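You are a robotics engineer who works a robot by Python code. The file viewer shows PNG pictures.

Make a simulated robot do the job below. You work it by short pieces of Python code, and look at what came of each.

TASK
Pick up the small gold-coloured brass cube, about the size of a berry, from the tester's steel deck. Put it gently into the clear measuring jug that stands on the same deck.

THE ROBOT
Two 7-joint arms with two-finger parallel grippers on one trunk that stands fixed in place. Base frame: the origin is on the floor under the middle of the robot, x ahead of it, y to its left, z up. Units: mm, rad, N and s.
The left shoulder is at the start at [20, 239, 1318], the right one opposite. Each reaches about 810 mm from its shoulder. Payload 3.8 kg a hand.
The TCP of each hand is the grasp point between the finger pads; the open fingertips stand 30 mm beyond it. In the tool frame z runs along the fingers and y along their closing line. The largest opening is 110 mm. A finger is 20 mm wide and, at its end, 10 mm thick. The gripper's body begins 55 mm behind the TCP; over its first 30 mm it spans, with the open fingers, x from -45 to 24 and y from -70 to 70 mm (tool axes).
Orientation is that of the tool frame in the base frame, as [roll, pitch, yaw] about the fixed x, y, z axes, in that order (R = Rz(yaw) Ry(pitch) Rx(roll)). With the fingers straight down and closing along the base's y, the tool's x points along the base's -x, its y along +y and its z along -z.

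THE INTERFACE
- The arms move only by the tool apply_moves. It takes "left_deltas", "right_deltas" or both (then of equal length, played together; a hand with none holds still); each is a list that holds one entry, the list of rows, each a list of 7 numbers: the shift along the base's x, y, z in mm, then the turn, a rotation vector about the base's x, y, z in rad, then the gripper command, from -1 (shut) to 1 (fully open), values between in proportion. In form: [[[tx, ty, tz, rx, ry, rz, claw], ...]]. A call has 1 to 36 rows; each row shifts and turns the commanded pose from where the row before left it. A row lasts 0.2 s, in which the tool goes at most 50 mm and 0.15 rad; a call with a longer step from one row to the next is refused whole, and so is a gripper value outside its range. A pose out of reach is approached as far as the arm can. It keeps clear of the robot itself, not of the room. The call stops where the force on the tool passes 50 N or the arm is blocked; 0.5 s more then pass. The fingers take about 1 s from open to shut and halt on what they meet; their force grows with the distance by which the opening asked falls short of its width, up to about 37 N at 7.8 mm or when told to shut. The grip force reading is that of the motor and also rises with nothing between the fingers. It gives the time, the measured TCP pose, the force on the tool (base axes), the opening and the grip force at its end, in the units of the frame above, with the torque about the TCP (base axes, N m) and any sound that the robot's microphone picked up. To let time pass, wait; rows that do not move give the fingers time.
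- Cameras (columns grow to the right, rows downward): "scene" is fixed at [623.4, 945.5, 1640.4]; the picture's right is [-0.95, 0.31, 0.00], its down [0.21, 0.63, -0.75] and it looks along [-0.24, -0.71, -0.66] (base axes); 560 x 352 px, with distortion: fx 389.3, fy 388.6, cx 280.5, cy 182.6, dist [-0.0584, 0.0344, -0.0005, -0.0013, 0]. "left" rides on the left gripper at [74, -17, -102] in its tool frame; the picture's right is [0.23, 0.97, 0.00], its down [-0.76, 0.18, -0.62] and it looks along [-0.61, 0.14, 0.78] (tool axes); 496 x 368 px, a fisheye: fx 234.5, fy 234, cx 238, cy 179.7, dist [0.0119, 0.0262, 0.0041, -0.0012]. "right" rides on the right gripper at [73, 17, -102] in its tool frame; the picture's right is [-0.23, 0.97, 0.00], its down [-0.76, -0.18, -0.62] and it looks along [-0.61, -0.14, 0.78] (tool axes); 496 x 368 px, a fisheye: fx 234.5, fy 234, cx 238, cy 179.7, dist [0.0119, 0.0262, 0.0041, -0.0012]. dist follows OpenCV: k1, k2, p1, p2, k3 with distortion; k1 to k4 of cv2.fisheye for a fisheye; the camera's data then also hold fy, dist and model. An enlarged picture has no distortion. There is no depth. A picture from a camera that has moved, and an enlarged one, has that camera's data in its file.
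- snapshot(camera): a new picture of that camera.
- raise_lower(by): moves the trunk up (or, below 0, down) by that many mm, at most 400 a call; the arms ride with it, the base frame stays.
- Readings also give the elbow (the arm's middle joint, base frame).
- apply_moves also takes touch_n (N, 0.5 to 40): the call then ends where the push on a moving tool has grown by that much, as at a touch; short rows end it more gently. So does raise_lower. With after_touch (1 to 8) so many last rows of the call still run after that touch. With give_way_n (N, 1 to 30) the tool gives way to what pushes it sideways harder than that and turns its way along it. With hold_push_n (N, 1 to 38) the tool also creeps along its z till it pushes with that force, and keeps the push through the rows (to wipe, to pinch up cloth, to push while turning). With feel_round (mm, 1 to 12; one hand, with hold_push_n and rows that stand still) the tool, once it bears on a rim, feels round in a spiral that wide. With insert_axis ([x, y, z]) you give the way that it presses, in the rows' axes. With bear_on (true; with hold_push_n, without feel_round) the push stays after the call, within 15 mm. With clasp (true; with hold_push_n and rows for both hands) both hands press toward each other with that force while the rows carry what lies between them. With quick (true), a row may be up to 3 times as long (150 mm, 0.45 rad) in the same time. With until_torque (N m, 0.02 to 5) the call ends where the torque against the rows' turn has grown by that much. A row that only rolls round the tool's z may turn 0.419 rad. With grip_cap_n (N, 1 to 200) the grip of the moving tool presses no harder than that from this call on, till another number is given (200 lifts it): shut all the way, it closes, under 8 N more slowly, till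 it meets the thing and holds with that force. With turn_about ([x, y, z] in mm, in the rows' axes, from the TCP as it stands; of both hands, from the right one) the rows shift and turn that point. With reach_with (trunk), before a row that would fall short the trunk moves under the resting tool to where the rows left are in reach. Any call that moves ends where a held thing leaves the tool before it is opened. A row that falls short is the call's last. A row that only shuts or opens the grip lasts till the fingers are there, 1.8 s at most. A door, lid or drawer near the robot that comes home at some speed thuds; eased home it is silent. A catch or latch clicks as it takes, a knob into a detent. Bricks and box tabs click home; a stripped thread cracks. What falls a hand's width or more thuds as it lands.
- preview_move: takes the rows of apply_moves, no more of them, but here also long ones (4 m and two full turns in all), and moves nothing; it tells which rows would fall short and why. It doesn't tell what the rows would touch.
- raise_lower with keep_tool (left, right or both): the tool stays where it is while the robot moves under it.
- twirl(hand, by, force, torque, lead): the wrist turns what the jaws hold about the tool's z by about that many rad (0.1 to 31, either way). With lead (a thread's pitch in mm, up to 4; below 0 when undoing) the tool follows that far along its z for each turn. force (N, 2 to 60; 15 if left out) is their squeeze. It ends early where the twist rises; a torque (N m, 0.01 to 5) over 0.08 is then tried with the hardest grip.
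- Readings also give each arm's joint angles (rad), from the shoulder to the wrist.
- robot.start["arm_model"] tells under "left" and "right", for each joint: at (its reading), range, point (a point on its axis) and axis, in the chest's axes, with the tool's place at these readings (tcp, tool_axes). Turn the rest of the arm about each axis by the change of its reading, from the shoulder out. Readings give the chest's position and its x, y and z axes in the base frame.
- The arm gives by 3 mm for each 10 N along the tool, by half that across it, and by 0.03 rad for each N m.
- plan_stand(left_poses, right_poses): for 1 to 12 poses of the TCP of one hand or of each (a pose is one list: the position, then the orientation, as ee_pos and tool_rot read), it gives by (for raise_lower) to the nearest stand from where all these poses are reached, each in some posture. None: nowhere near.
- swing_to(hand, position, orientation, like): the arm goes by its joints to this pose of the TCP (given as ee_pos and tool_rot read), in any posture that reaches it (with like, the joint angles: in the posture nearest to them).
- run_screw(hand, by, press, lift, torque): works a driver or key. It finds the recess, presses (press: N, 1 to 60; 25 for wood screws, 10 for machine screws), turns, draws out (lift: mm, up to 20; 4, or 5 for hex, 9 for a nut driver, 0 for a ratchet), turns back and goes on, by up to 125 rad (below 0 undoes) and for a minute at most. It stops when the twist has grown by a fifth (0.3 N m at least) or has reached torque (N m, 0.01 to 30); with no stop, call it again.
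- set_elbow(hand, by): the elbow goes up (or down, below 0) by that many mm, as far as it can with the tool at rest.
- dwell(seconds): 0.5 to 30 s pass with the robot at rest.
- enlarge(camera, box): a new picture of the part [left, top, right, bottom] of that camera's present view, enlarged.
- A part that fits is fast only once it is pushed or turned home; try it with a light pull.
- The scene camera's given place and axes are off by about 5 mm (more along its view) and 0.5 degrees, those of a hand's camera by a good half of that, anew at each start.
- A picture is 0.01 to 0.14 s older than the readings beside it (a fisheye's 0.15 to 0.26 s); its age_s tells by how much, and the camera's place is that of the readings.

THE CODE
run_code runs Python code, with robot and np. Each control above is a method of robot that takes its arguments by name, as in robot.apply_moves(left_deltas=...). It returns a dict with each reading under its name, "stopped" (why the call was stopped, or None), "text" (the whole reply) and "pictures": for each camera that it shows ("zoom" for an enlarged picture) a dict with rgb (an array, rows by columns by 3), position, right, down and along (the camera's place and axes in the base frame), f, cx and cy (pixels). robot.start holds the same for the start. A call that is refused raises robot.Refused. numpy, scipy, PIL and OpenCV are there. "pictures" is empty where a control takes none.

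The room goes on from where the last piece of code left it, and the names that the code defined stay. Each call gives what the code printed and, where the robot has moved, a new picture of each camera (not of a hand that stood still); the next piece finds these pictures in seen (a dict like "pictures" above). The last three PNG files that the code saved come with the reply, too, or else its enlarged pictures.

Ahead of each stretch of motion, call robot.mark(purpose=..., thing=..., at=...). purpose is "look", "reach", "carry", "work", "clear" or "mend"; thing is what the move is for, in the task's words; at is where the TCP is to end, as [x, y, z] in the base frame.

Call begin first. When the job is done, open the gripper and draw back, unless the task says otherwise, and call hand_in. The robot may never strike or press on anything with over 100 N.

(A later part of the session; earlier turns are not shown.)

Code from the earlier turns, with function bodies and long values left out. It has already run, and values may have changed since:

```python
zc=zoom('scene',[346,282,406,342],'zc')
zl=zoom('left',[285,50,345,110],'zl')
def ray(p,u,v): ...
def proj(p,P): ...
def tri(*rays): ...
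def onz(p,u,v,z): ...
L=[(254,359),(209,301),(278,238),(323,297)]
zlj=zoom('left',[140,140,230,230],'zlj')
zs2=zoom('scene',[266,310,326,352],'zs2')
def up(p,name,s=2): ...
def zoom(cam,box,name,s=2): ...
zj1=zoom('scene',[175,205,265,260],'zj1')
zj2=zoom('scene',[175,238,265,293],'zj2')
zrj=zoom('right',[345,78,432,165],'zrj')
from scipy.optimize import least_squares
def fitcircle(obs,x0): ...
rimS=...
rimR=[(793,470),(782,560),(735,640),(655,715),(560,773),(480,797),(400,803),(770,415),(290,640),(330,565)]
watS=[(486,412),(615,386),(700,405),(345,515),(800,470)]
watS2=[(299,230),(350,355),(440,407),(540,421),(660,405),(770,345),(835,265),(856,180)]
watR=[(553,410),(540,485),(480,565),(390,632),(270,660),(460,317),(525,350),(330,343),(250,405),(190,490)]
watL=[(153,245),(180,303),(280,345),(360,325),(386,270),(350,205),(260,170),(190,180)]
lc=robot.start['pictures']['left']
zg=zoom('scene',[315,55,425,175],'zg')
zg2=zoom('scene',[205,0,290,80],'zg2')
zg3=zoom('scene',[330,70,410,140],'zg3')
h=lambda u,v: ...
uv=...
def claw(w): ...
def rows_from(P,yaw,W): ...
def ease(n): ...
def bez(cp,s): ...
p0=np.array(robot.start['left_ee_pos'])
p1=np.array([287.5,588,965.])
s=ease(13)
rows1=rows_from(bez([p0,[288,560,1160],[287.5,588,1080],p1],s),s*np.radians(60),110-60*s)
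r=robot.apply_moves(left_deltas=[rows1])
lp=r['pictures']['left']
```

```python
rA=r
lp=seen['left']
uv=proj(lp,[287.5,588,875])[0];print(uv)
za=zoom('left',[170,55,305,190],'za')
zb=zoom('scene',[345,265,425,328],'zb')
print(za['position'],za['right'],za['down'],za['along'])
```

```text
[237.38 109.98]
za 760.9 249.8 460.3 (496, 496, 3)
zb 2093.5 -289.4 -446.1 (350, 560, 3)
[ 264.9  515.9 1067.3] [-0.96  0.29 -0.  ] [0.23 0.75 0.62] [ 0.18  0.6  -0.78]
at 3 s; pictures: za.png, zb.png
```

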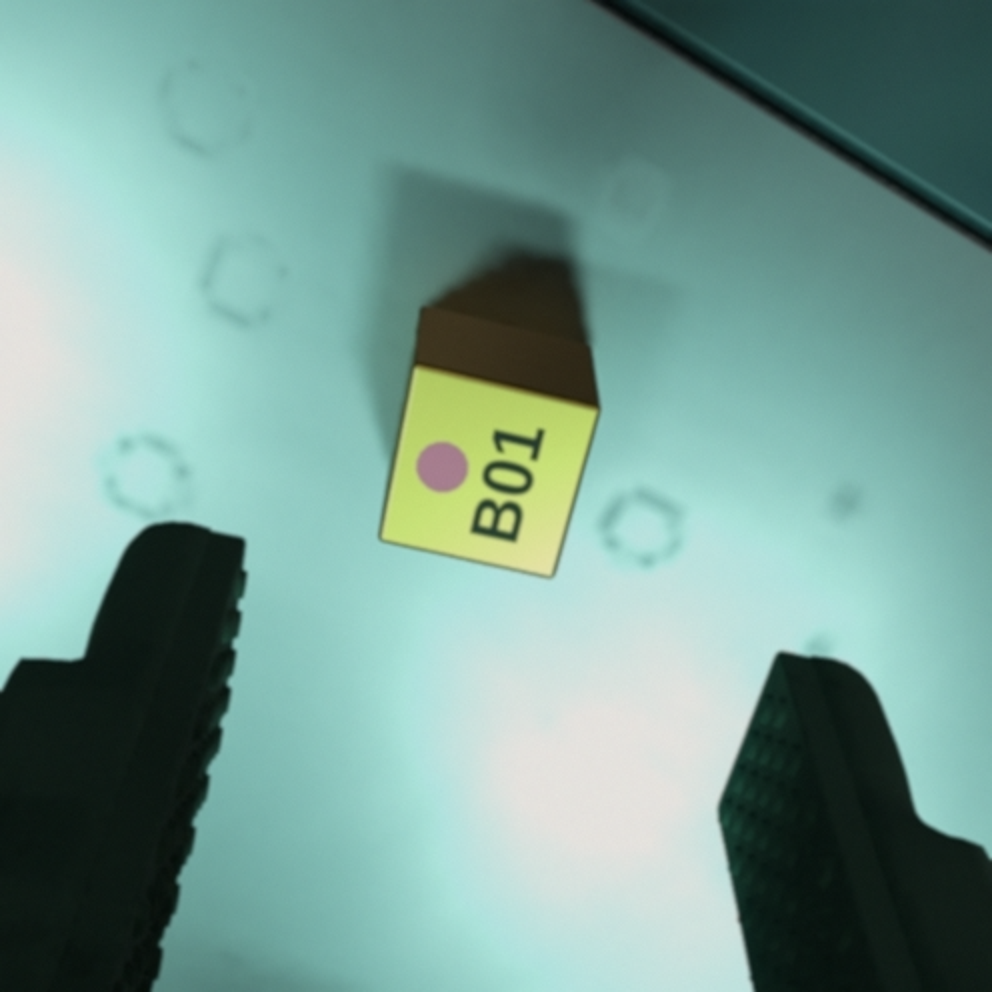

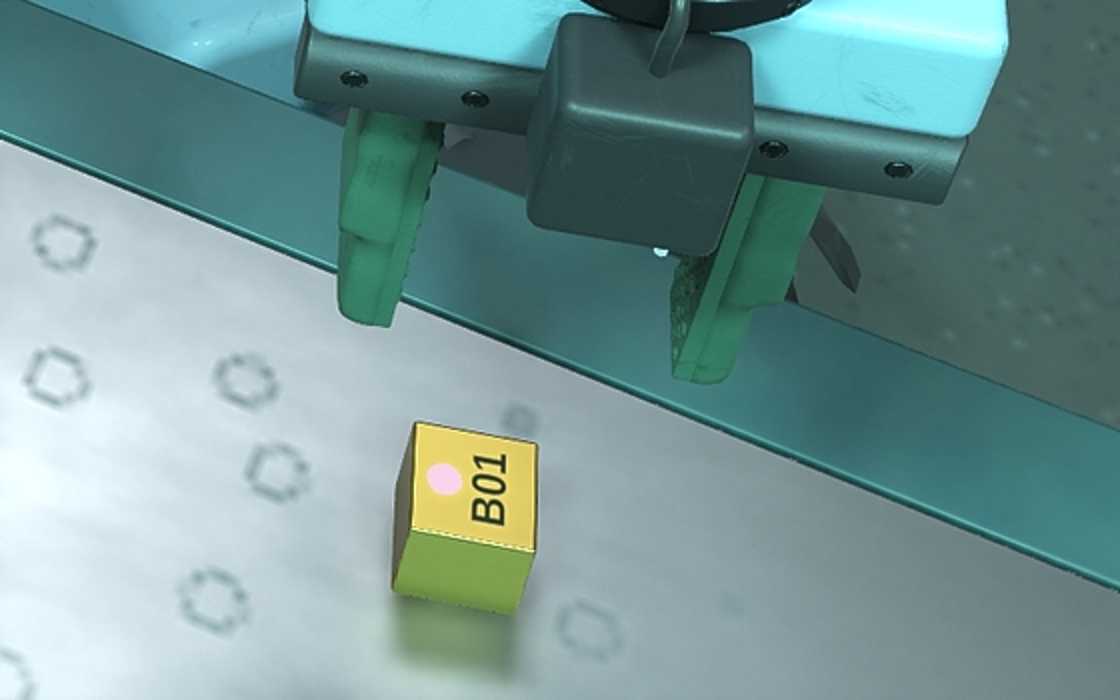

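```python
from scipy.spatial.transform import Rotation as Rot
def T(r,hand='left'):
    return np.array(r[hand+'_ee_pos']),Rot.from_euler('xyz',r[hand+'_tool_rot']).as_matrix()
def tw(r,q,hand='left'):
    t,R=T(r,hand);return t+R@np.array(q,float)
def corr(p,c):
    A=np.stack([p['right'],p['down'],p['along']],1)
    B=A@Rot.from_rotvec(c[3:]*1e-3).as_matrix()
    q=dict(p);q['position']=np.array(p['position'])+A@c[:3];q['right'],q['down'],q['along']=B.T;return q
wA=rA['left_grip_width']/2
known=[('s',zb,h(390,326),tw(rA,[-10,-wA,30])),('s',zb,h(673,378),tw(rA,[-10,wA,30])),
 ('l',za,h(245,538),tw(rA,[10,-wA,30])),('l',za,h(778,652),tw(rA,[10,wA,30])),('l',za,h(718,808),tw(rA,[-10,wA,30])),
 ('s',zg3,h(307,631),tw(robot.start,[-10,-55,30])),('s',zg3,h(392,614),tw(robot.start,[10,-55,30])),
 ('s',zg2,h(501,452),tw(robot.start,[-10,-55,30],'right')),('s',zg2,h(566,444),tw(robot.start,[10,-55,30],'right'))]
A_=[h(380,540),h(415,364),h(599,407),h(553,577)]
B_=[h(411,529),h(415,422),h(538,443),h(535,551)]
marks=[[('s',zc,(347,233)),('l',zl,(339,240)),('l',za,h(641,526))],
 [('s',zc,(311,124)),('l',zl,(217,167)),('l',za,h(633,196))],
 [('s',zc,(183,150)),('l',zl,(128,345)),('l',za,h(243,279))],
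 [('s',zc,(149,217)),('l',zl,(158,436)),('l',za,h(146,475))],
 [('r',zrj,h(215,248)),('l',zlj,(268,66))],[('r',zrj,h(62,452)),('l',zlj,(174,146))]]
circ=[('rim','s',zj1,[h(*a) for a in rimS]),('rim','r',zrj,[h(*a) for a in rimR]),
 ('wat','s',zj1,[h(*a) for a in watS]),('wat','s',zj2,[h(*a) for a in watS2]),('wat','r',zrj,[h(*a) for a in watR]),('wat','l',zlj,watL)]
def res(x):
    cs={'s':x[0:6],'l':x[6:12],'r':x[12:18]}
    cx,cy,zd,yw,a=x[18:23]; jx,jy,zr,rr,zw,rw=x[23:29]
    R=[]
    R+=list(cs['s']/[4,4,7,7,7,7])+list(cs['l']/[2,2,3,4,4,4])+list(cs['r']/[2,2,3,4,4,4])
    def e(k,p,uv,P,sig):
        q=corr(p,cs[k]);return list((proj(q,P)[0]-uv)*((P-q['position'])@q['along'])/q['f']/sig)
    for k,p,uv,P in known:R+=e(k,p,uv,P,.5 if k=='l' else .8)
    u=np.array([np.cos(yw),np.sin(yw),0]);v=np.array([-np.sin(yw),np.cos(yw),0])
    cc=[np.array([cx,cy,zd+a])+a/2*(i*u+j*v) for i,j in [(1,-1),(-1,-1),(-1,1),(1,1)]]
    for i in range(4):
        R+=e('s',zb,B_[i],cc[i],.4)+e('l',zl,L[i],cc[i],1.2)+e('l',za,A_[i],cc[i],.4)
    dz=np.array([0,0,a])
    R+=e('s',zb,h(393,592),cc[0]-dz,.5)+e('s',zb,h(516,614),cc[3]-dz,.5)+e('l',za,h(422,307),cc[1]-dz,.5)+e('l',za,h(590,346),cc[2]-dz,.5)
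    for i,m in enumerate(marks):
        for k,p,uv in m:R+=e(k,p,uv,np.r_[x[29+2*i:31+2*i],zd],1.2)
    for n,k,p,pts in circ:
        q=corr(p,cs[k]);z,rad=(zr,rr) if n=='rim' else (zw,rw)
        for uv in pts:
            P=onz(q,*uv,z);R.append((np.hypot(P[0]-jx,P[1]-jy)-rad)/1.2)
    return np.array(R)
x0=np.r_[np.zeros(18),287.5,588,858,np.radians(60),24,577,366,1001,58,925,51,270,612,260,567,314,561,339,582,520,348,575,308]
o=least_squares(res,x0,loss='soft_l1');X=o.x
sd=np.sqrt(np.diag(np.linalg.inv(o.jac.T@o.jac)))
print(X[:18]);print('cube',X[18:23],np.degrees(X[21]),sd[18:23]);print('jug',X[23:29],sd[23:29]);print(o.fun)
```

```text
[-2.38 -1.2  -0.73 -7.81 -4.19  1.94 -1.42  1.02 -0.64  4.23  5.35  1.41
 -1.34  0.11  1.35 -0.81 -1.56  0.03]
cube [289.83 590.58 849.73   1.05  24.25] 60.13645394088196 [0.42 0.4  0.98 0.01 0.19]
jug [583.13 366.34 995.46  58.57 917.56  51.71] [0.75 1.14 1.26 0.32 1.37 0.28]
[-0.59 -0.3  -0.1  -1.12 -0.6   0.28 -0.71  0.51 -0.21  1.06  1.34  0.35
 -0.67  0.05  0.45 -0.2  -0.39  0.01  0.8   0.94 -1.11  0.02  2.33  0.07
 -0.54 -0.55 -1.34  1.02 -0.18 -0.71  0.64 -0.86 -0.18  0.36  0.23  0.03
  0.26  0.17  0.25 -0.23 -0.07 -0.06  0.   -0.13  0.1   0.04 -0.17 -0.05
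 -0.65  0.12  0.2  -0.23  0.24  0.05  0.4   0.38  0.22  0.01 -0.08  0.07
  0.07 -0.3  -0.41 -0.19 -0.13 -0.32  0.07  0.08 -0.09 -0.3   0.04 -0.05
  0.01  0.32 -0.21 -0.33  0.14  0.02  0.13  0.2  -0.15  0.01  0.08 -0.11
 -0.    0.02  0.23 -0.   -0.01 -0.15 -0.36  0.1  -0.18  0.16  0.27 -0.21
 -0.02  0.21  0.11 -0.26 -0.26  0.2   0.23 -0.13 -0.37 -0.08  0.17 -0.42
  0.26  0.02  0.14  0.26  0.12  0.24 -0.21  0.19  0.45 -0.07  0.3  -0.44
 -0.29  0.18  0.03 -0.67  0.56  1.46  0.16 -0.04 -0.82  0.27  0.63  0.09
 -0.58 -0.07  0.16  0.24  0.1  -0.38  0.25 -0.83 -0.23  0.46 -0.23 -0.9
  0.56 -0.3  -0.31 -0.16 -0.67 -0.38  1.13 -0.   -0.72 -0.06  1.93]
at 3 s; pictures: none, as the robot has not moved
```

```python
robot.mark(purpose='reach',thing='brass cube',at=[289.8,590.6,893])
pa=np.array(rA['left_ee_pos']);pg=np.array([289.8,590.6,893.])
s=ease(6)
rows=rows_from(bez([pa,[289.8,590.6,935],pg],s),s*0,50+0*s)
rB=robot.apply_moves(left_deltas=[rows]);print(rB['text'][:330])
zd=zoom('left',[165,100,300,235],'zd')
ze=zoom('scene',[345,275,415,330],'ze')
```

```text
clock: 4.8
left_ee_pos: [291.2, 588.6, 893.0]
left_tool_rot: [-3.14, -0.003, -2.093]
left_contact_force: [0.1, -0.1, -0.1]
left_wrist_torque: [0.01, 0.0, 0.01]
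left_grip_width: 51.2
left_gripper_force: 0.1
left_joint angles: [0.356, 1.457, -1.011, 1.461, -1.62, 0.915, -2.114]
left_elbow: [56.2, 557.6, 1268.2]
right_ee_pos: [416.
zd 806.2 269.0 295.1 (496, 496, 3)
ze 2398.8 -341.2 -573.8 (350, 560, 3)
at 5 s; pictures: scene, left, zd.png, ze.png
```

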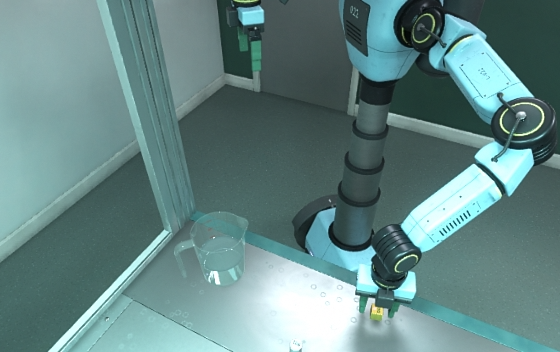

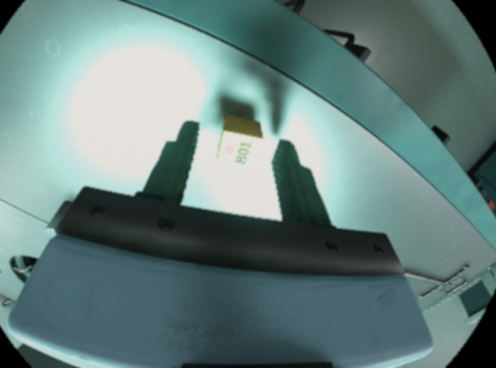

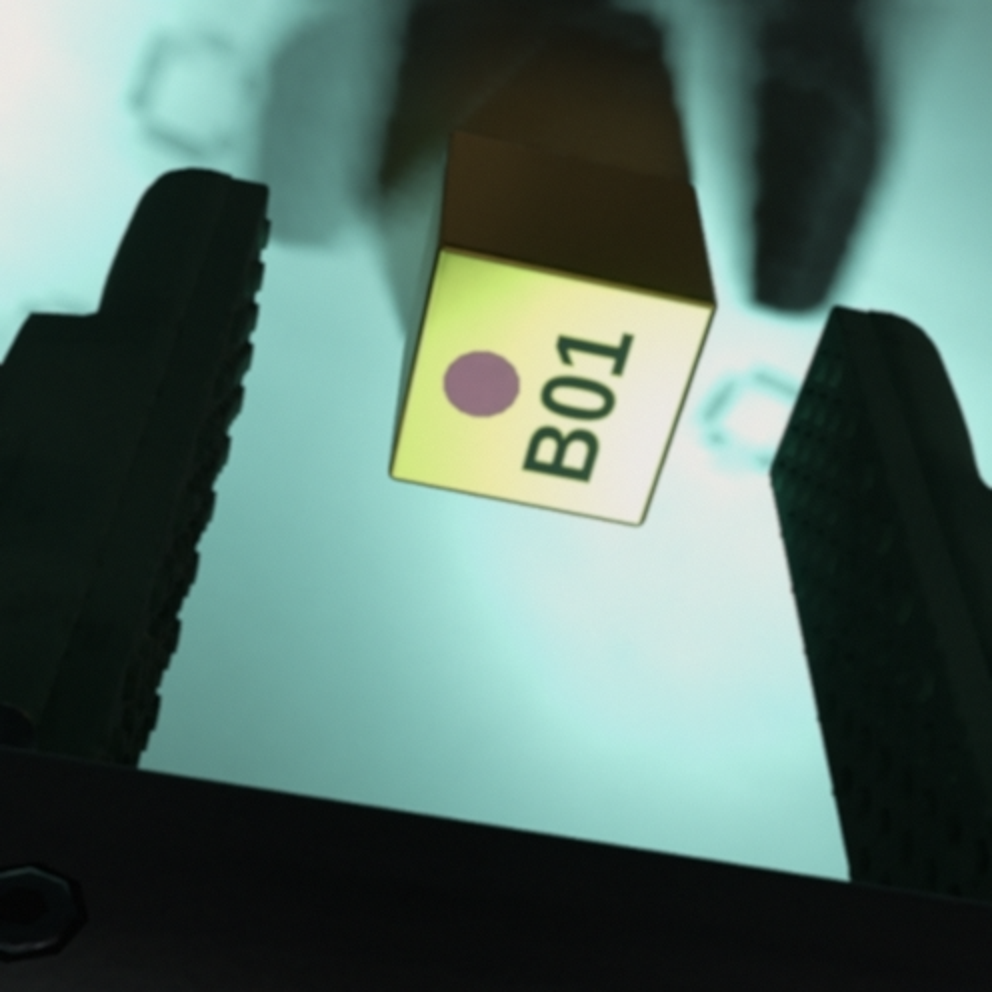

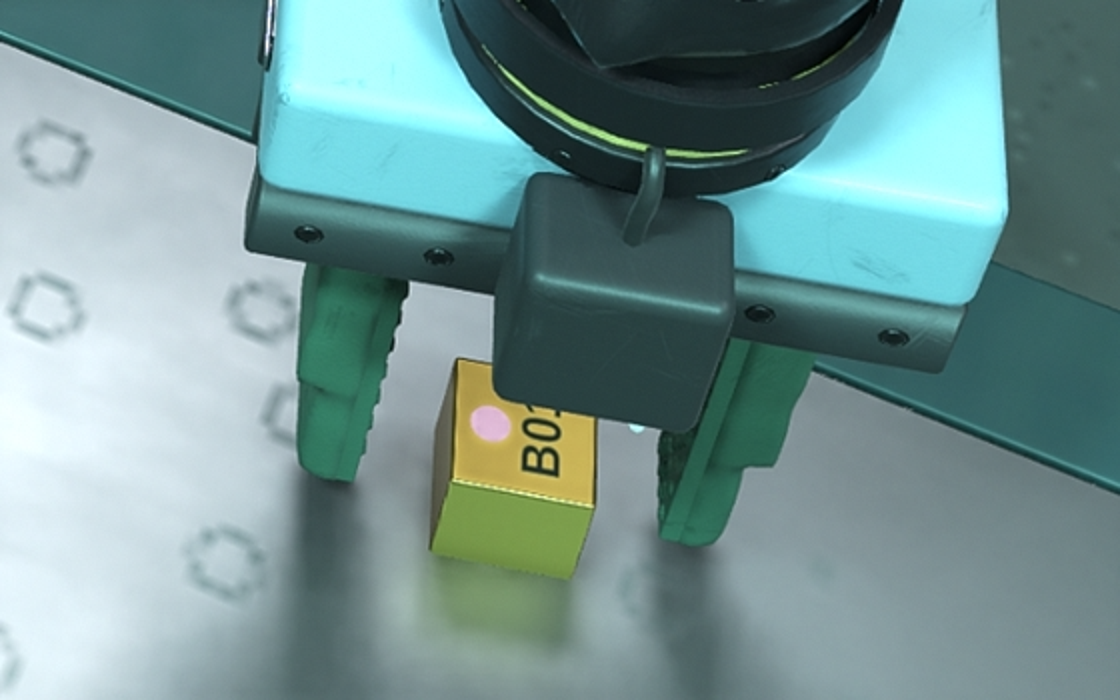

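```python
cS,cL,cR=X[0:6],X[6:12],X[12:18]
D_=[h(390,478),h(442,248),h(715,304),h(641,526)]
t,R=T(rB)
for i in range(4):
    P,e=tri(ray(corr(zd,cL),*D_[i]),ray(corr(zb,cS),*B_[i]));print(P,e,R.T@(P-t))
print(proj(corr(ze,cS),[tw(rB,[-10,-wA,30]),tw(rB,[-10,wA,30])])*2+.5,'seen (354,482),(661,538)')
for uv in [(246,248),(940,373)]:
    print('body corner',R.T@(onz(corr(ze,cS),*h(*uv),893+55)-t))
for uv in [(497,398),(695,432)]:
    o_,d_=ray(corr(ze,cS),*h(*uv));o_=R.T@(o_-t);d_=R.T@d_;print('box',o_+d_*(-45-o_[0])/d_[0])
```

```text
[306.47 594.07 872.72] [0.6, 0.6] [-12.41 -10.47  20.26]
[294.27 573.19 872.72] [0.6, 0.6] [ 11.77 -10.31  20.33]
[273.11 585.24 872.6 ] [0.8, 0.8] [11.87 14.04 20.42]
[285.4  606.21 872.76] [0.6, 0.6] [-12.43  13.84  20.19]
[[352.77 480.34]
 [649.52 534.57]] seen (354,482),(661,538)
body corner [-22.29 -54.12 -54.98]
body corner [-22.91  55.84 -55.16]
box [-45.   -14.15 -60.69]
box [-45.    16.34 -61.11]
at 5 s; pictures: none, as the robot has not moved
```

```python
robot.mark(purpose='reach',thing='brass cube',at=[289.7,589.6,892])
rC=robot.apply_moves(left_deltas=[[[-1.5,1.0,-1.0,0,0,0,claw(40)],[0,0,0,0,0,0,-1]]],grip_cap_n=22);print(rC['text'][:330])
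zf=zoom('scene',[345,275,415,330],'zf')
def boxpts(x,y,z,n=12):
    g=np.stack(np.meshgrid(np.linspace(*x,5),np.linspace(*y,n*3),np.linspace(*z,n)),-1).reshape(-1,3);return g
G=np.vstack([boxpts((-24,24),(-56,56),(-72,-55)),boxpts((-24,24),(-58,58),(-103,-72)),boxpts((-45,-24),(-16,16),(-100,-60)),boxpts((-13,13),(-33,33),(-55,8)),boxpts((-10,10),(-28,28),(8,30)),boxpts((-12,12),(-12,12),(20,44))])
def clear(t,Rm):
    P=t+G@Rm.T;rad=np.hypot(P[:,0],P[:,1]);z=P[:,2]
    rin=57+(z-996)*(57-51.5)/78
    return np.where(z<995.5,rin-rad,np.hypot(rad-58.5,z-995.5)-1.5).min()
for th in [0,10,15,20,25,30]:
    Rm=Rot.from_euler('x',180+th,degrees=True).as_matrix();best=None
    for y in np.arange(-30,31,1.):
        z=960
        if clear(np.array([0,y,z]),Rm)<4: 
            zs=[zz for zz in np.arange(900,980,1.) if clear(np.array([0,y,zz]),Rm)>=4]
        else: zs=[zz for zz in np.arange(900,961,1.) if clear(np.array([0,y,zz]),Rm)>=4]
        if zs and (best is None or zs[0]<best[1]):best=(y,zs[0])
    print(th,best,None if best is None else 'cube centre z %.1f'%(best[1]+(Rm@[0,0,32])[2]))
```

```text
clock: 6.0
left_ee_pos: [289.3, 591.4, 892.2]
left_tool_rot: [-3.14, -0.003, -2.093]
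left_contact_force: [-0.4, -0.5, 0.3]
left_wrist_torque: [0.02, 0.02, -0.03]
left_grip_width: 24.6
left_gripper_force: 13.5
left_joint angles: [0.353, 1.461, -1.011, 1.459, -1.614, 0.909, -2.117]
left_elbow: [57.0, 554.3, 1266.4]
right_ee_pos: [
zf 2398.8 -341.2 -573.8 (350, 560, 3)
0 (np.float64(-14.0), np.float64(946.0)) cube centre z 914.0
10 (np.float64(-10.0), np.float64(954.0)) cube centre z 922.5
15 (np.float64(-7.0), np.float64(959.0)) cube centre z 928.1
20 (np.float64(-4.0), np.float64(963.0)) cube centre z 932.9
25 (np.float64(-3.0), np.float64(970.0)) cube centre z 941.0
30 (np.float64(-1.0), np.float64(976.0)) cube centre z 948.3
at 6 s; pictures: scene, left, zf.png
```

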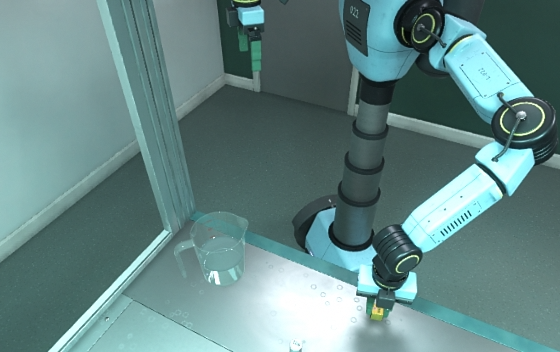

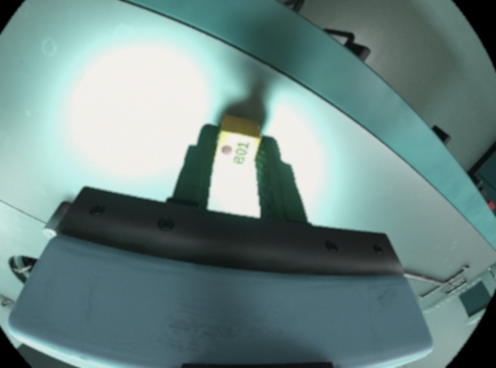

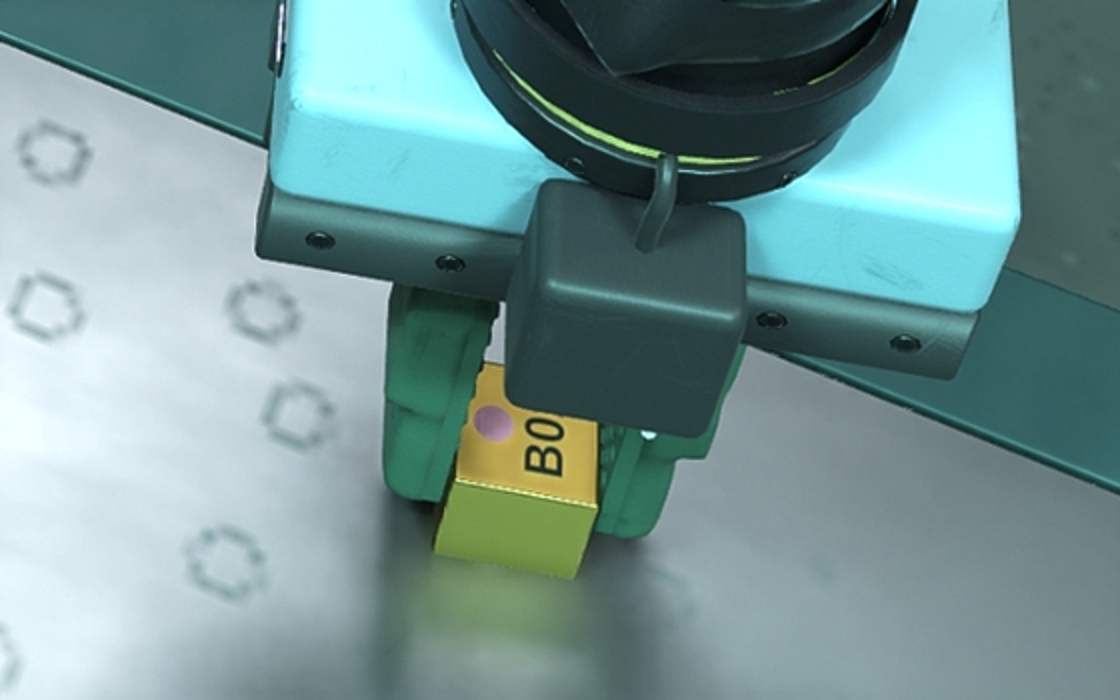

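```python
robot.mark(purpose='carry',thing='brass cube',at=[583,366.3,946])
pc=np.array(rC['left_ee_pos']);pj=np.array([583,366.3,1068.])
s=ease(20)
P=bez([pc,pc+[0,0,190],[380,522,1120],[583,366.3,1150],pj],s)
print(np.c_[P,np.hypot(P[:,0]-583,P[:,1]-366.3)])
rows=rows_from(P,s*0,0*s)
pv=robot.preview_move(left_deltas=[rows+[[0,0,-125,0,0,0,-1]]]);print(pv['text'])
near=np.hypot(P[:,0]-583,P[:,1]-366.3)<150
if 'every row' in pv['text'] and P[near,2].min()>1060:
    rD=robot.apply_moves(left_deltas=[rows]);print(rD['stopped'],rD['text'][:330])
    zh=zoom('left',[150,30,340,220],'zh')
    zi=zoom('scene',[150,150,280,260],'zi')
```

```text
[[ 289.3   591.4   892.2   370.04]
 [ 289.31  591.39  895.97  370.02]
 [ 289.51  591.24  906.76  369.77]
 [ 290.35  590.6   923.77  368.72]
 [ 292.62  588.86  946.08  365.85]
 [ 297.53  585.1   972.53  359.67]
 [ 306.62  578.14 1001.39  348.22]
 [ 321.31  566.89 1030.08  329.72]
 [ 341.87  551.14 1055.77  303.83]
 [ 367.11  531.8  1076.68  272.03]
 [ 395.27  510.22 1092.52  236.55]
 [ 424.8   487.59 1103.77  199.35]
 [ 454.48  464.84 1111.01  161.95]
 [ 483.33  442.72 1114.66  125.59]
 [ 510.47  421.92 1114.94   91.4 ]
 [ 535.    403.11 1111.86   60.49]
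 [ 555.89  387.09 1105.23   34.17]
 [ 571.65  375.   1094.85   14.3 ]
 [ 580.4   368.29 1082.06    3.27]
 [ 582.83  366.43 1071.76    0.21]
 [ 583.    366.3  1068.      0.  ]]
every row is in reach
stopped in row 10 (left hand): the held thing left the tool; the commanded pose is now the measured one clock: 8.3
left_ee_pos: [366.7, 531.1, 1079.3]
left_tool_rot: [-3.14, 0.003, -2.094]
left_contact_force: [0.4, 0.2, -0.1]
left_wrist_torque: [0.03, 0.0, -0.02]
left_grip_width: 0.0
left_gripper_force: 0.0
left_joint angles: [0.623, 1.457, -0.686, 1.686, -1.67, 1.52, -1.908]
left_elbow: [71.2, 555.4, 1286.1]
right_ee_pos: [416.1,
zh 501.3 227.3 398.8 (496, 496, 3)
zi 1228.0 488.1 103.4 (350, 560, 3)
at 8 s; pictures: scene, left, zh.png, zi.png
```

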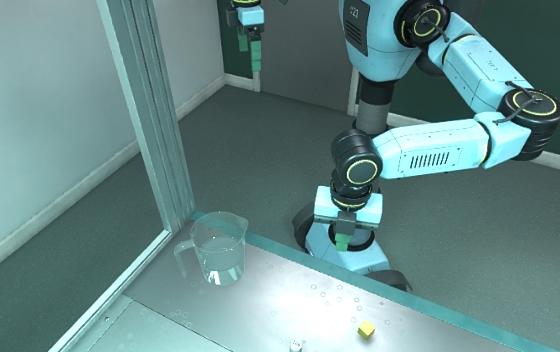

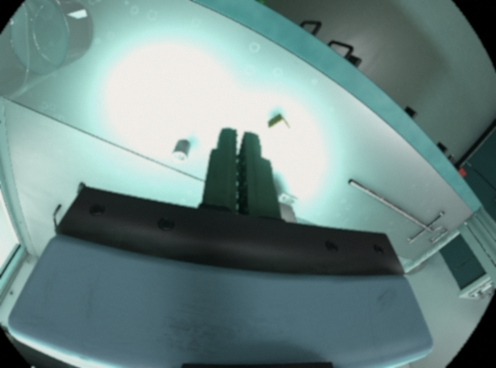

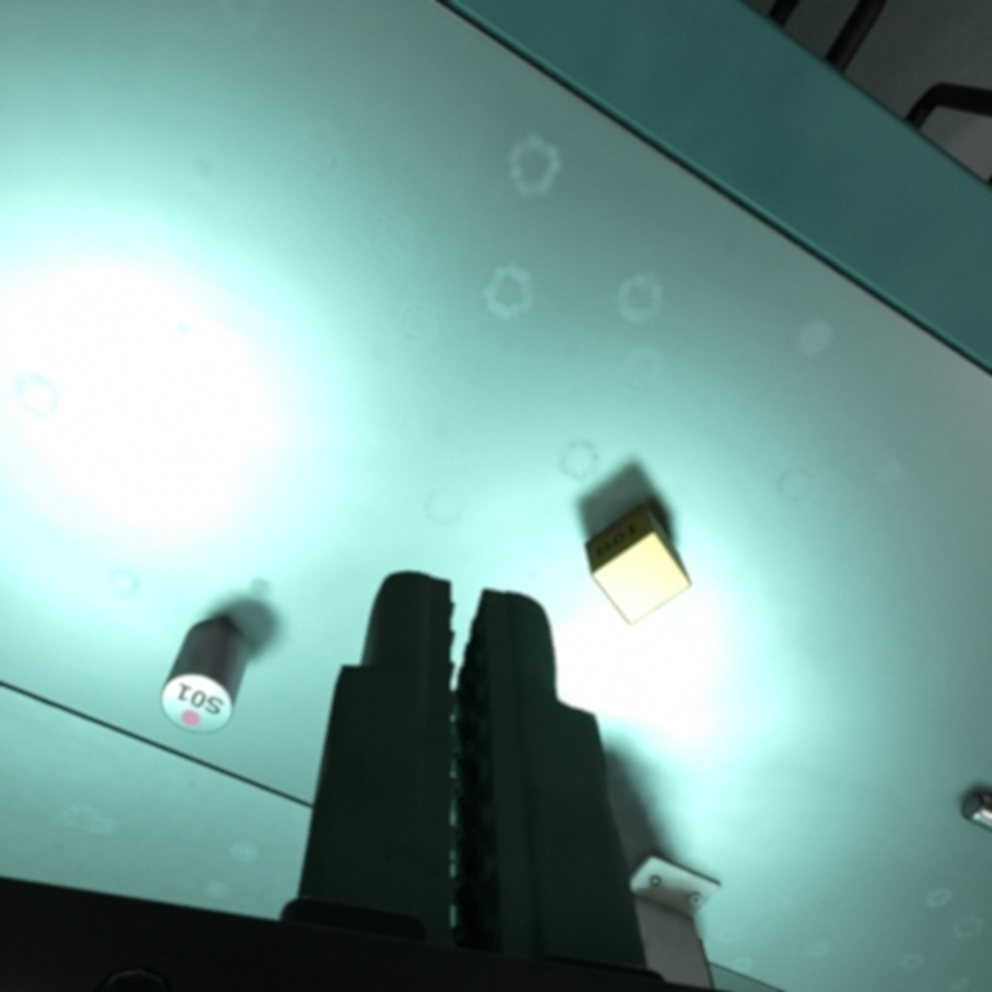

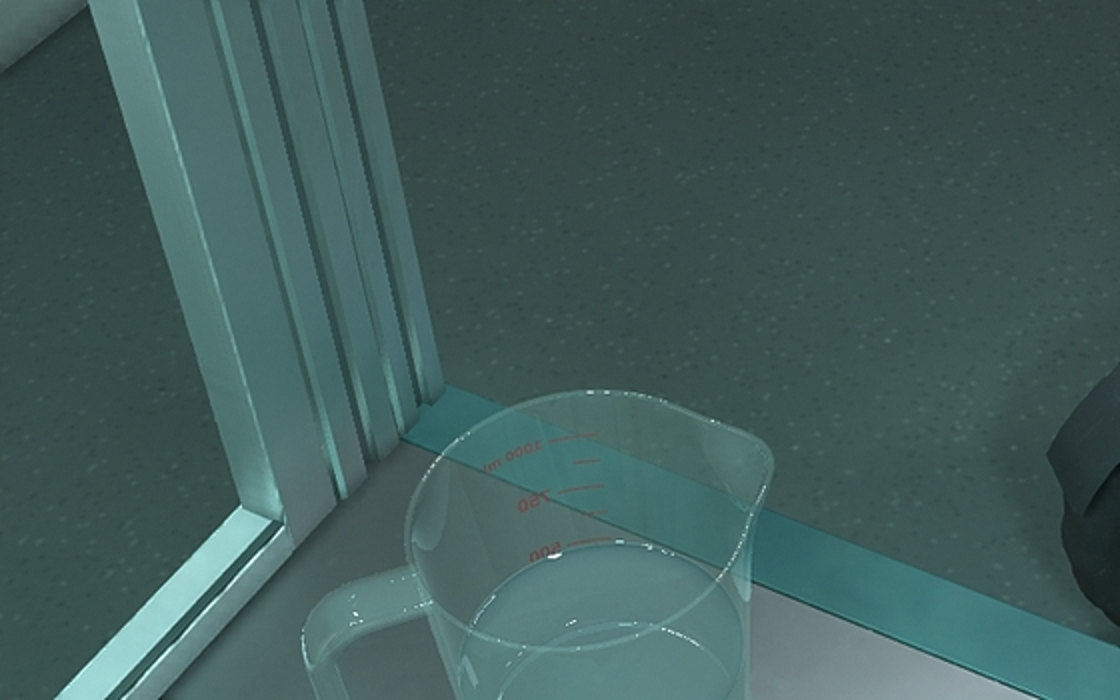

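```python
print(rD['text']);print(rC['text'])
zk=zoom('left',[247,113,297,163],'zk')
zm=zoom('scene',[340,310,400,350],'zm')
```

```text
clock: 8.3
left_ee_pos: [366.7, 531.1, 1079.3]
left_tool_rot: [-3.14, 0.003, -2.094]
left_contact_force: [0.4, 0.2, -0.1]
left_wrist_torque: [0.03, 0.0, -0.02]
left_grip_width: 0.0
left_gripper_force: 0.0
left_joint angles: [0.623, 1.457, -0.686, 1.686, -1.67, 1.52, -1.908]
left_elbow: [71.2, 555.4, 1286.1]
right_ee_pos: [416.1, 67.7, 1267.6]
right_tool_rot: [3.141, 0.002, 3.14]
right_contact_force: [0.6, 0.7, 0.5]
right_wrist_torque: [0.01, 0.0, -0.03]
right_grip_width: 110.3
right_gripper_force: 0.1
right_joint angles: [1.749, 0.003, -1.354, 1.361, -1.44, 1.817, -1.749]
right_elbow: [334.5, -212.8, 1382.7]
left joints allow a turn about the tool's z of: [1.047, -4.887]
trunk travel left (down, up): [-415.0, 155.0]
chest position: [0.2, 0.2, 1317.9]
chest axes: [[1.0, 0.0, 0.0004], [0.0, 1.0, -0.0002], [-0.0004, 0.0002, 1.0]]
heard: thud
stopped in row 10 (left hand): the held thing left the tool; the commanded pose is now the measured one
clock: 6.0
left_ee_pos: [289.3, 591.4, 892.2]
left_tool_rot: [-3.14, -0.003, -2.093]
left_contact_force: [-0.4, -0.5, 0.3]
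left_wrist_torque: [0.02, 0.02, -0.03]
left_grip_width: 24.6
left_gripper_force: 13.5
left_joint angles: [0.353, 1.461, -1.011, 1.459, -1.614, 0.909, -2.117]
left_elbow: [57.0, 554.3, 1266.4]
right_ee_pos: [416.5, 67.4, 1267.5]
right_tool_rot: [3.141, 0.002, 3.14]
right_contact_force: [-0.7, 0.4, 0.7]
right_wrist_torque: [0.0, 0.02, 0.0]
right_grip_width: 110.3
right_gripper_force: 0.1
right_joint angles: [1.749, 0.003, -1.354, 1.36, -1.44, 1.817, -1.749]
right_elbow: [334.5, -212.8, 1382.7]
left joints allow a turn about the tool's z of: [0.873, -5.061]
trunk travel left (down, up): [-415.0, 155.0]
chest position: [0.6, -0.1, 1317.9]
chest axes: [[1.0, 0.0, 0.0], [0.0, 1.0, 0.0001], [0.0, -0.0001, 1.0]]
zk 1850.3 -31.6 590.6 (496, 496, 3)
zm 3268.8 -482.5 -1081.0 (350, 560, 3)
at 8 s; pictures: zk.png, zm.png
```

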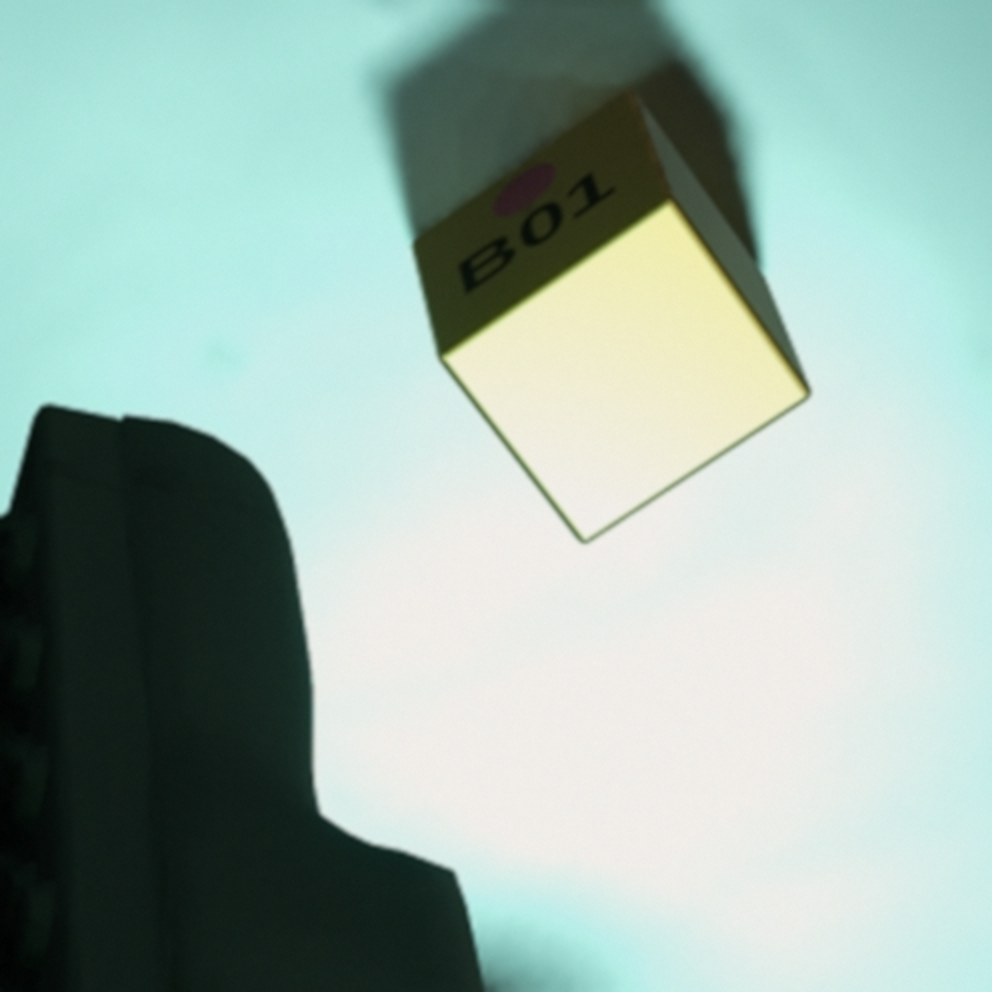

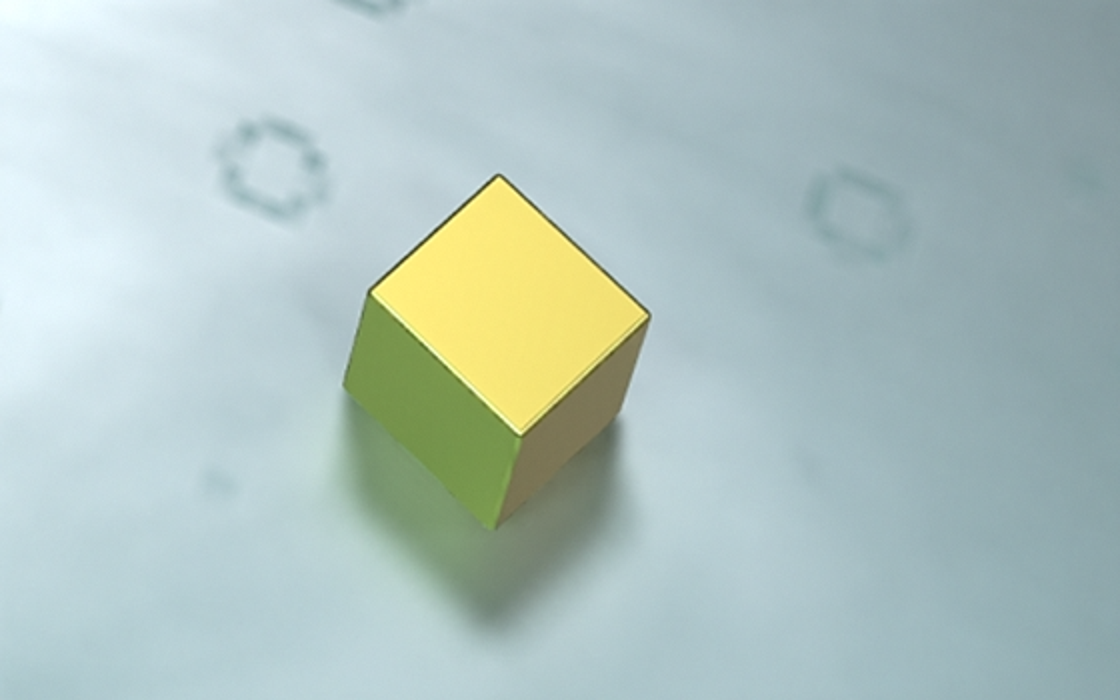

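```python
K_=[h(440,357),h(671,199),h(811,394),h(584,544)]
M_=[h(369,292),h(499,174),h(651,315),h(520,436)]
C2=[]
for a,b in zip(K_,M_):
    P,e=tri(ray(corr(zk,cL),*a),ray(corr(zm,cS),*b));C2.append(P);print(P,e)
C2=np.array(C2);c2=C2.mean(0);print(c2)
ang=[np.degrees(np.arctan2(*(C2[i]-C2[i-1])[[1,0]]))%90 for i in range(4)];print(ang,[np.linalg.norm(C2[i]-C2[i-1]) for i in range(4)])
print('cyl now',tri(ray(corr(zs2,cS),277,287),ray(corr(zh,cL),*h(197,703))))
pd_=np.array(rD['left_ee_pos'])
for yw in [np.mean(ang),np.mean(ang)+90]:
    s=ease(14);pg=np.r_[c2[:2],884.]
    P=bez([pd_,np.r_[c2[:2],1040],np.r_[c2[:2],1000],pg],s)
    s2=np.clip(s/0.62,0,1);s2=np.sin(s2*np.pi/2)
    rows=rows_from(P,s2*np.radians(yw-60),52*s2)
    print(yw,robot.preview_move(left_deltas=[rows+[[0,0,190,0,0,0,-1],[583-c2[0],366-c2[1],0,0,0,0,-1],[0,0,-130,0,0,0,-1]]])['text'])
```

```text
[346.16 615.2  874.12] [0.3, 0.3]
[323.54 606.23 874.18] [0.3, 0.3]
[314.42 628.75 873.89] [0.3, 0.3]
[337.19 637.74 874.24] [0.4, 0.4]
[330.33 621.98 874.11]
[np.float64(21.719765865833622), np.float64(21.635587063556244), np.float64(22.04436591601622), np.float64(21.550272558564583)] [np.float64(24.257629955666836), np.float64(24.34192152799947), np.float64(24.29599358105183), np.float64(24.482089866998994)]
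cyl now (array([487.94, 615.51, 888.88]), [0.5, 0.5])
21.737497850992668 every row is in reach
111.73749785099267 every row is in reach
at 8 s; pictures: scene
```

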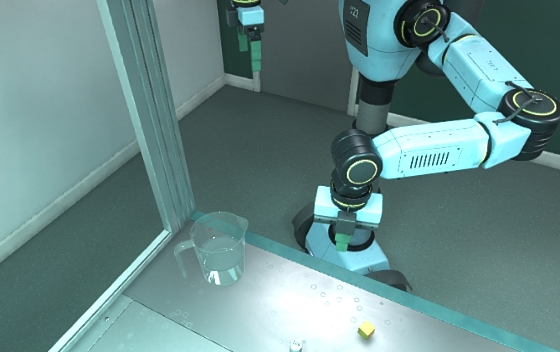

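```python
print('bracket foot',onz(corr(zh,cL),*h(650,858),850),onz(corr(zh,cL),*h(719,884),850))
yw=np.mean(ang);pg=np.r_[c2[:2],884.]
robot.mark(purpose='mend',thing='brass cube',at=[round(float(v),1) for v in pg])
s=ease(13)
P=bez([pd_,np.r_[c2[:2],1040],np.r_[c2[:2],1000],pg],s)
s2=np.sin(np.clip(s/0.7,0,1)*np.pi/2)
rE=robot.apply_moves(left_deltas=[rows_from(P,s2*np.radians(yw-60),52*s2)],grip_cap_n=200);print(rE['stopped'],rE['text'][:330])
zn=zoom('left',[165,100,300,235],'zn')
zp=zoom('scene',[330,292,410,350],'zp')
```

```text
bracket foot [348.92 769.85 850.  ] [321.5  794.79 850.  ]
None clock: 11.2
left_ee_pos: [332.9, 622.3, 884.9]
left_tool_rot: [-3.137, 0.0, -2.762]
left_contact_force: [0.3, 0.2, 0.3]
left_wrist_torque: [0.0, -0.03, 0.01]
left_grip_width: 52.1
left_gripper_force: 0.1
left_joint angles: [0.401, 1.269, -0.846, 1.157, -1.669, 1.075, -2.971]
left_elbow: [85.8, 537.9, 1215.7]
right_ee_pos: [416.5
zn 806.2 269.0 295.1 (496, 496, 3)
zp 2262.7 -248.0 -641.0 (350, 560, 3)
at 11 s; pictures: scene, left, zn.png, zp.png
```

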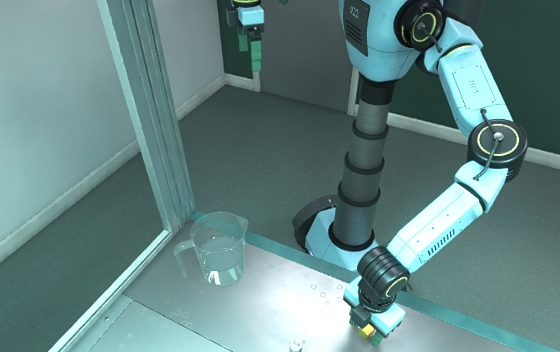

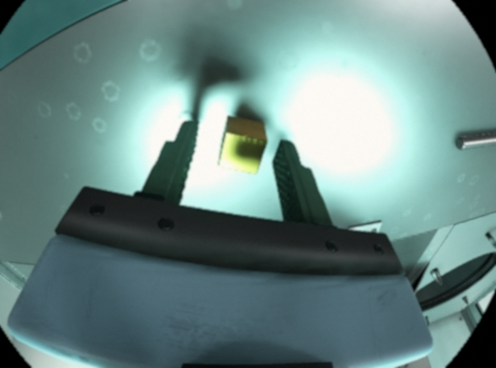

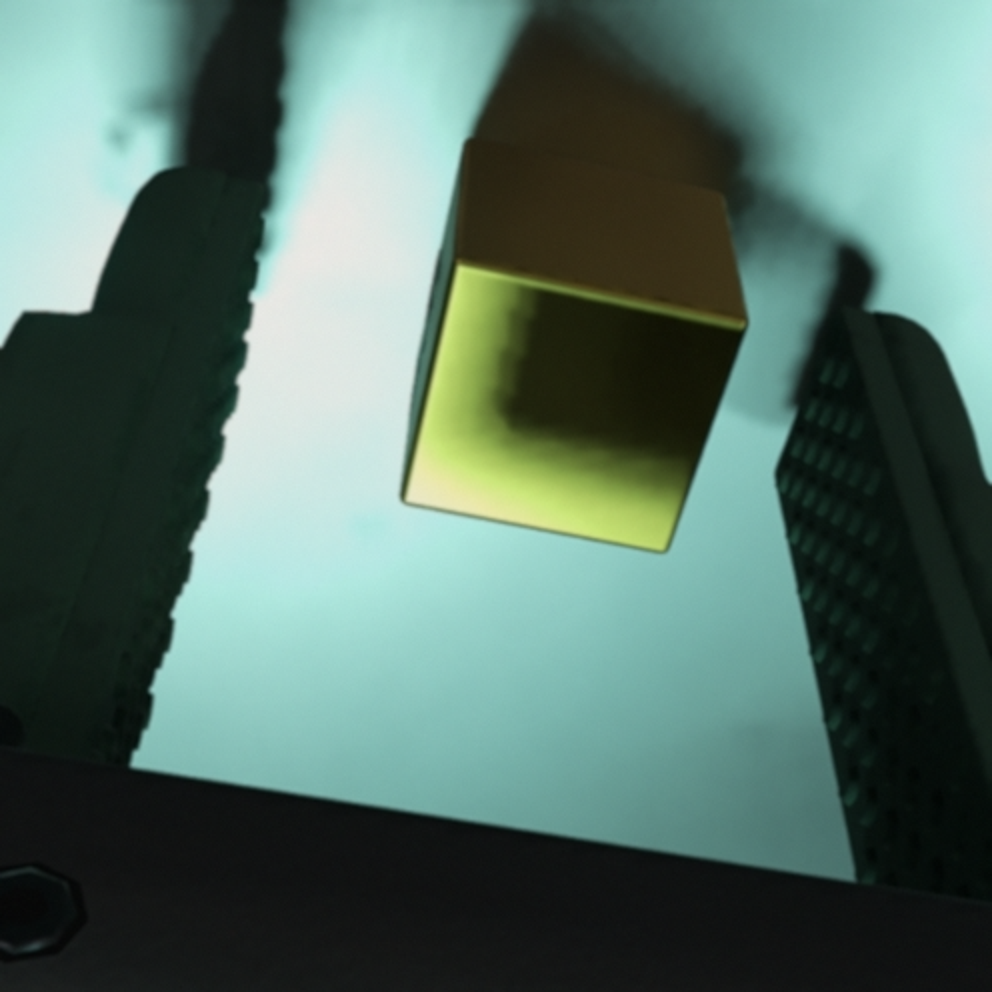

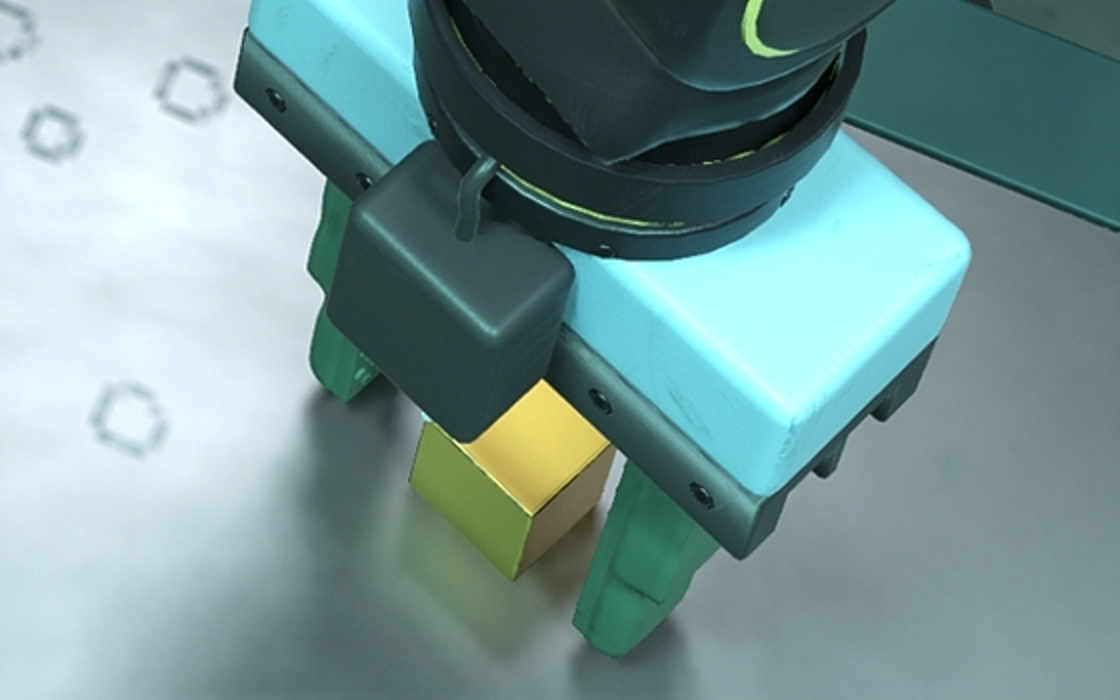

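```python
def cube_in_tool(p,r,top,bot):
    t,R=T(r);q=corr(p,cL);a=24.25/2
    loc=np.array([[-a,-a,-a],[a,-a,-a],[a,a,-a],[-a,a,-a],[a,-a,a],[a,a,a]])
    uv=np.array([h(*k) for k in top+bot])
    f=lambda x:(proj(q,t+(x[:3]+Rot.from_rotvec([0,0,x[3]]).apply(loc[:len(uv)]))@R.T)-uv).ravel()
    o=least_squares(f,[0,0,25,0]);return o.x,np.abs(o.fun).max()
x,e=cube_in_tool(zn,rE,[(400,502),(457,260),(748,322),(667,554)],[(466,138),(724,194)]);print(x,e)
t,R=T(rE);d=R@np.array([x[0],x[1],0]);print(d)
d=np.clip(d*0.7,-3,3)
robot.mark(purpose='mend',thing='brass cube',at=[round(float(v),1) for v in t+d])
rF=robot.apply_moves(left_deltas=[[[float(d[0]),float(d[1]),-0.8,0,0,0,claw(40)],[0,0,0,0,0,0,-1],[0,0,0,0,0,0,-1],[0,0,0,0,0,0,-1]]]);print(rF['stopped'],rF['text'][:330])
zq=zoom('left',[165,100,300,235],'zq')
```

```text
[ 3.62  0.41 25.88  0.  ] 1.3559277996474748
[-3.52 -0.96 -0.  ]
None clock: 12.3
left_ee_pos: [331.0, 620.7, 883.8]
left_tool_rot: [-3.139, 0.0, -2.762]
left_contact_force: [-1.0, -0.9, 1.5]
left_mean force: [0.2, -0.41, 0.76]
left_wrist_torque: [0.0, 0.02, 0.0]
left_grip_width: 24.1
left_gripper_force: 37.0
left_joint angles: [0.391, 1.276, -0.846, 1.166, -1.663, 1.066, -2.967]
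left_elbow: [83.0
zq 806.2 269.0 295.1 (496, 496, 3)
at 12 s; pictures: scene, left, zq.png
```

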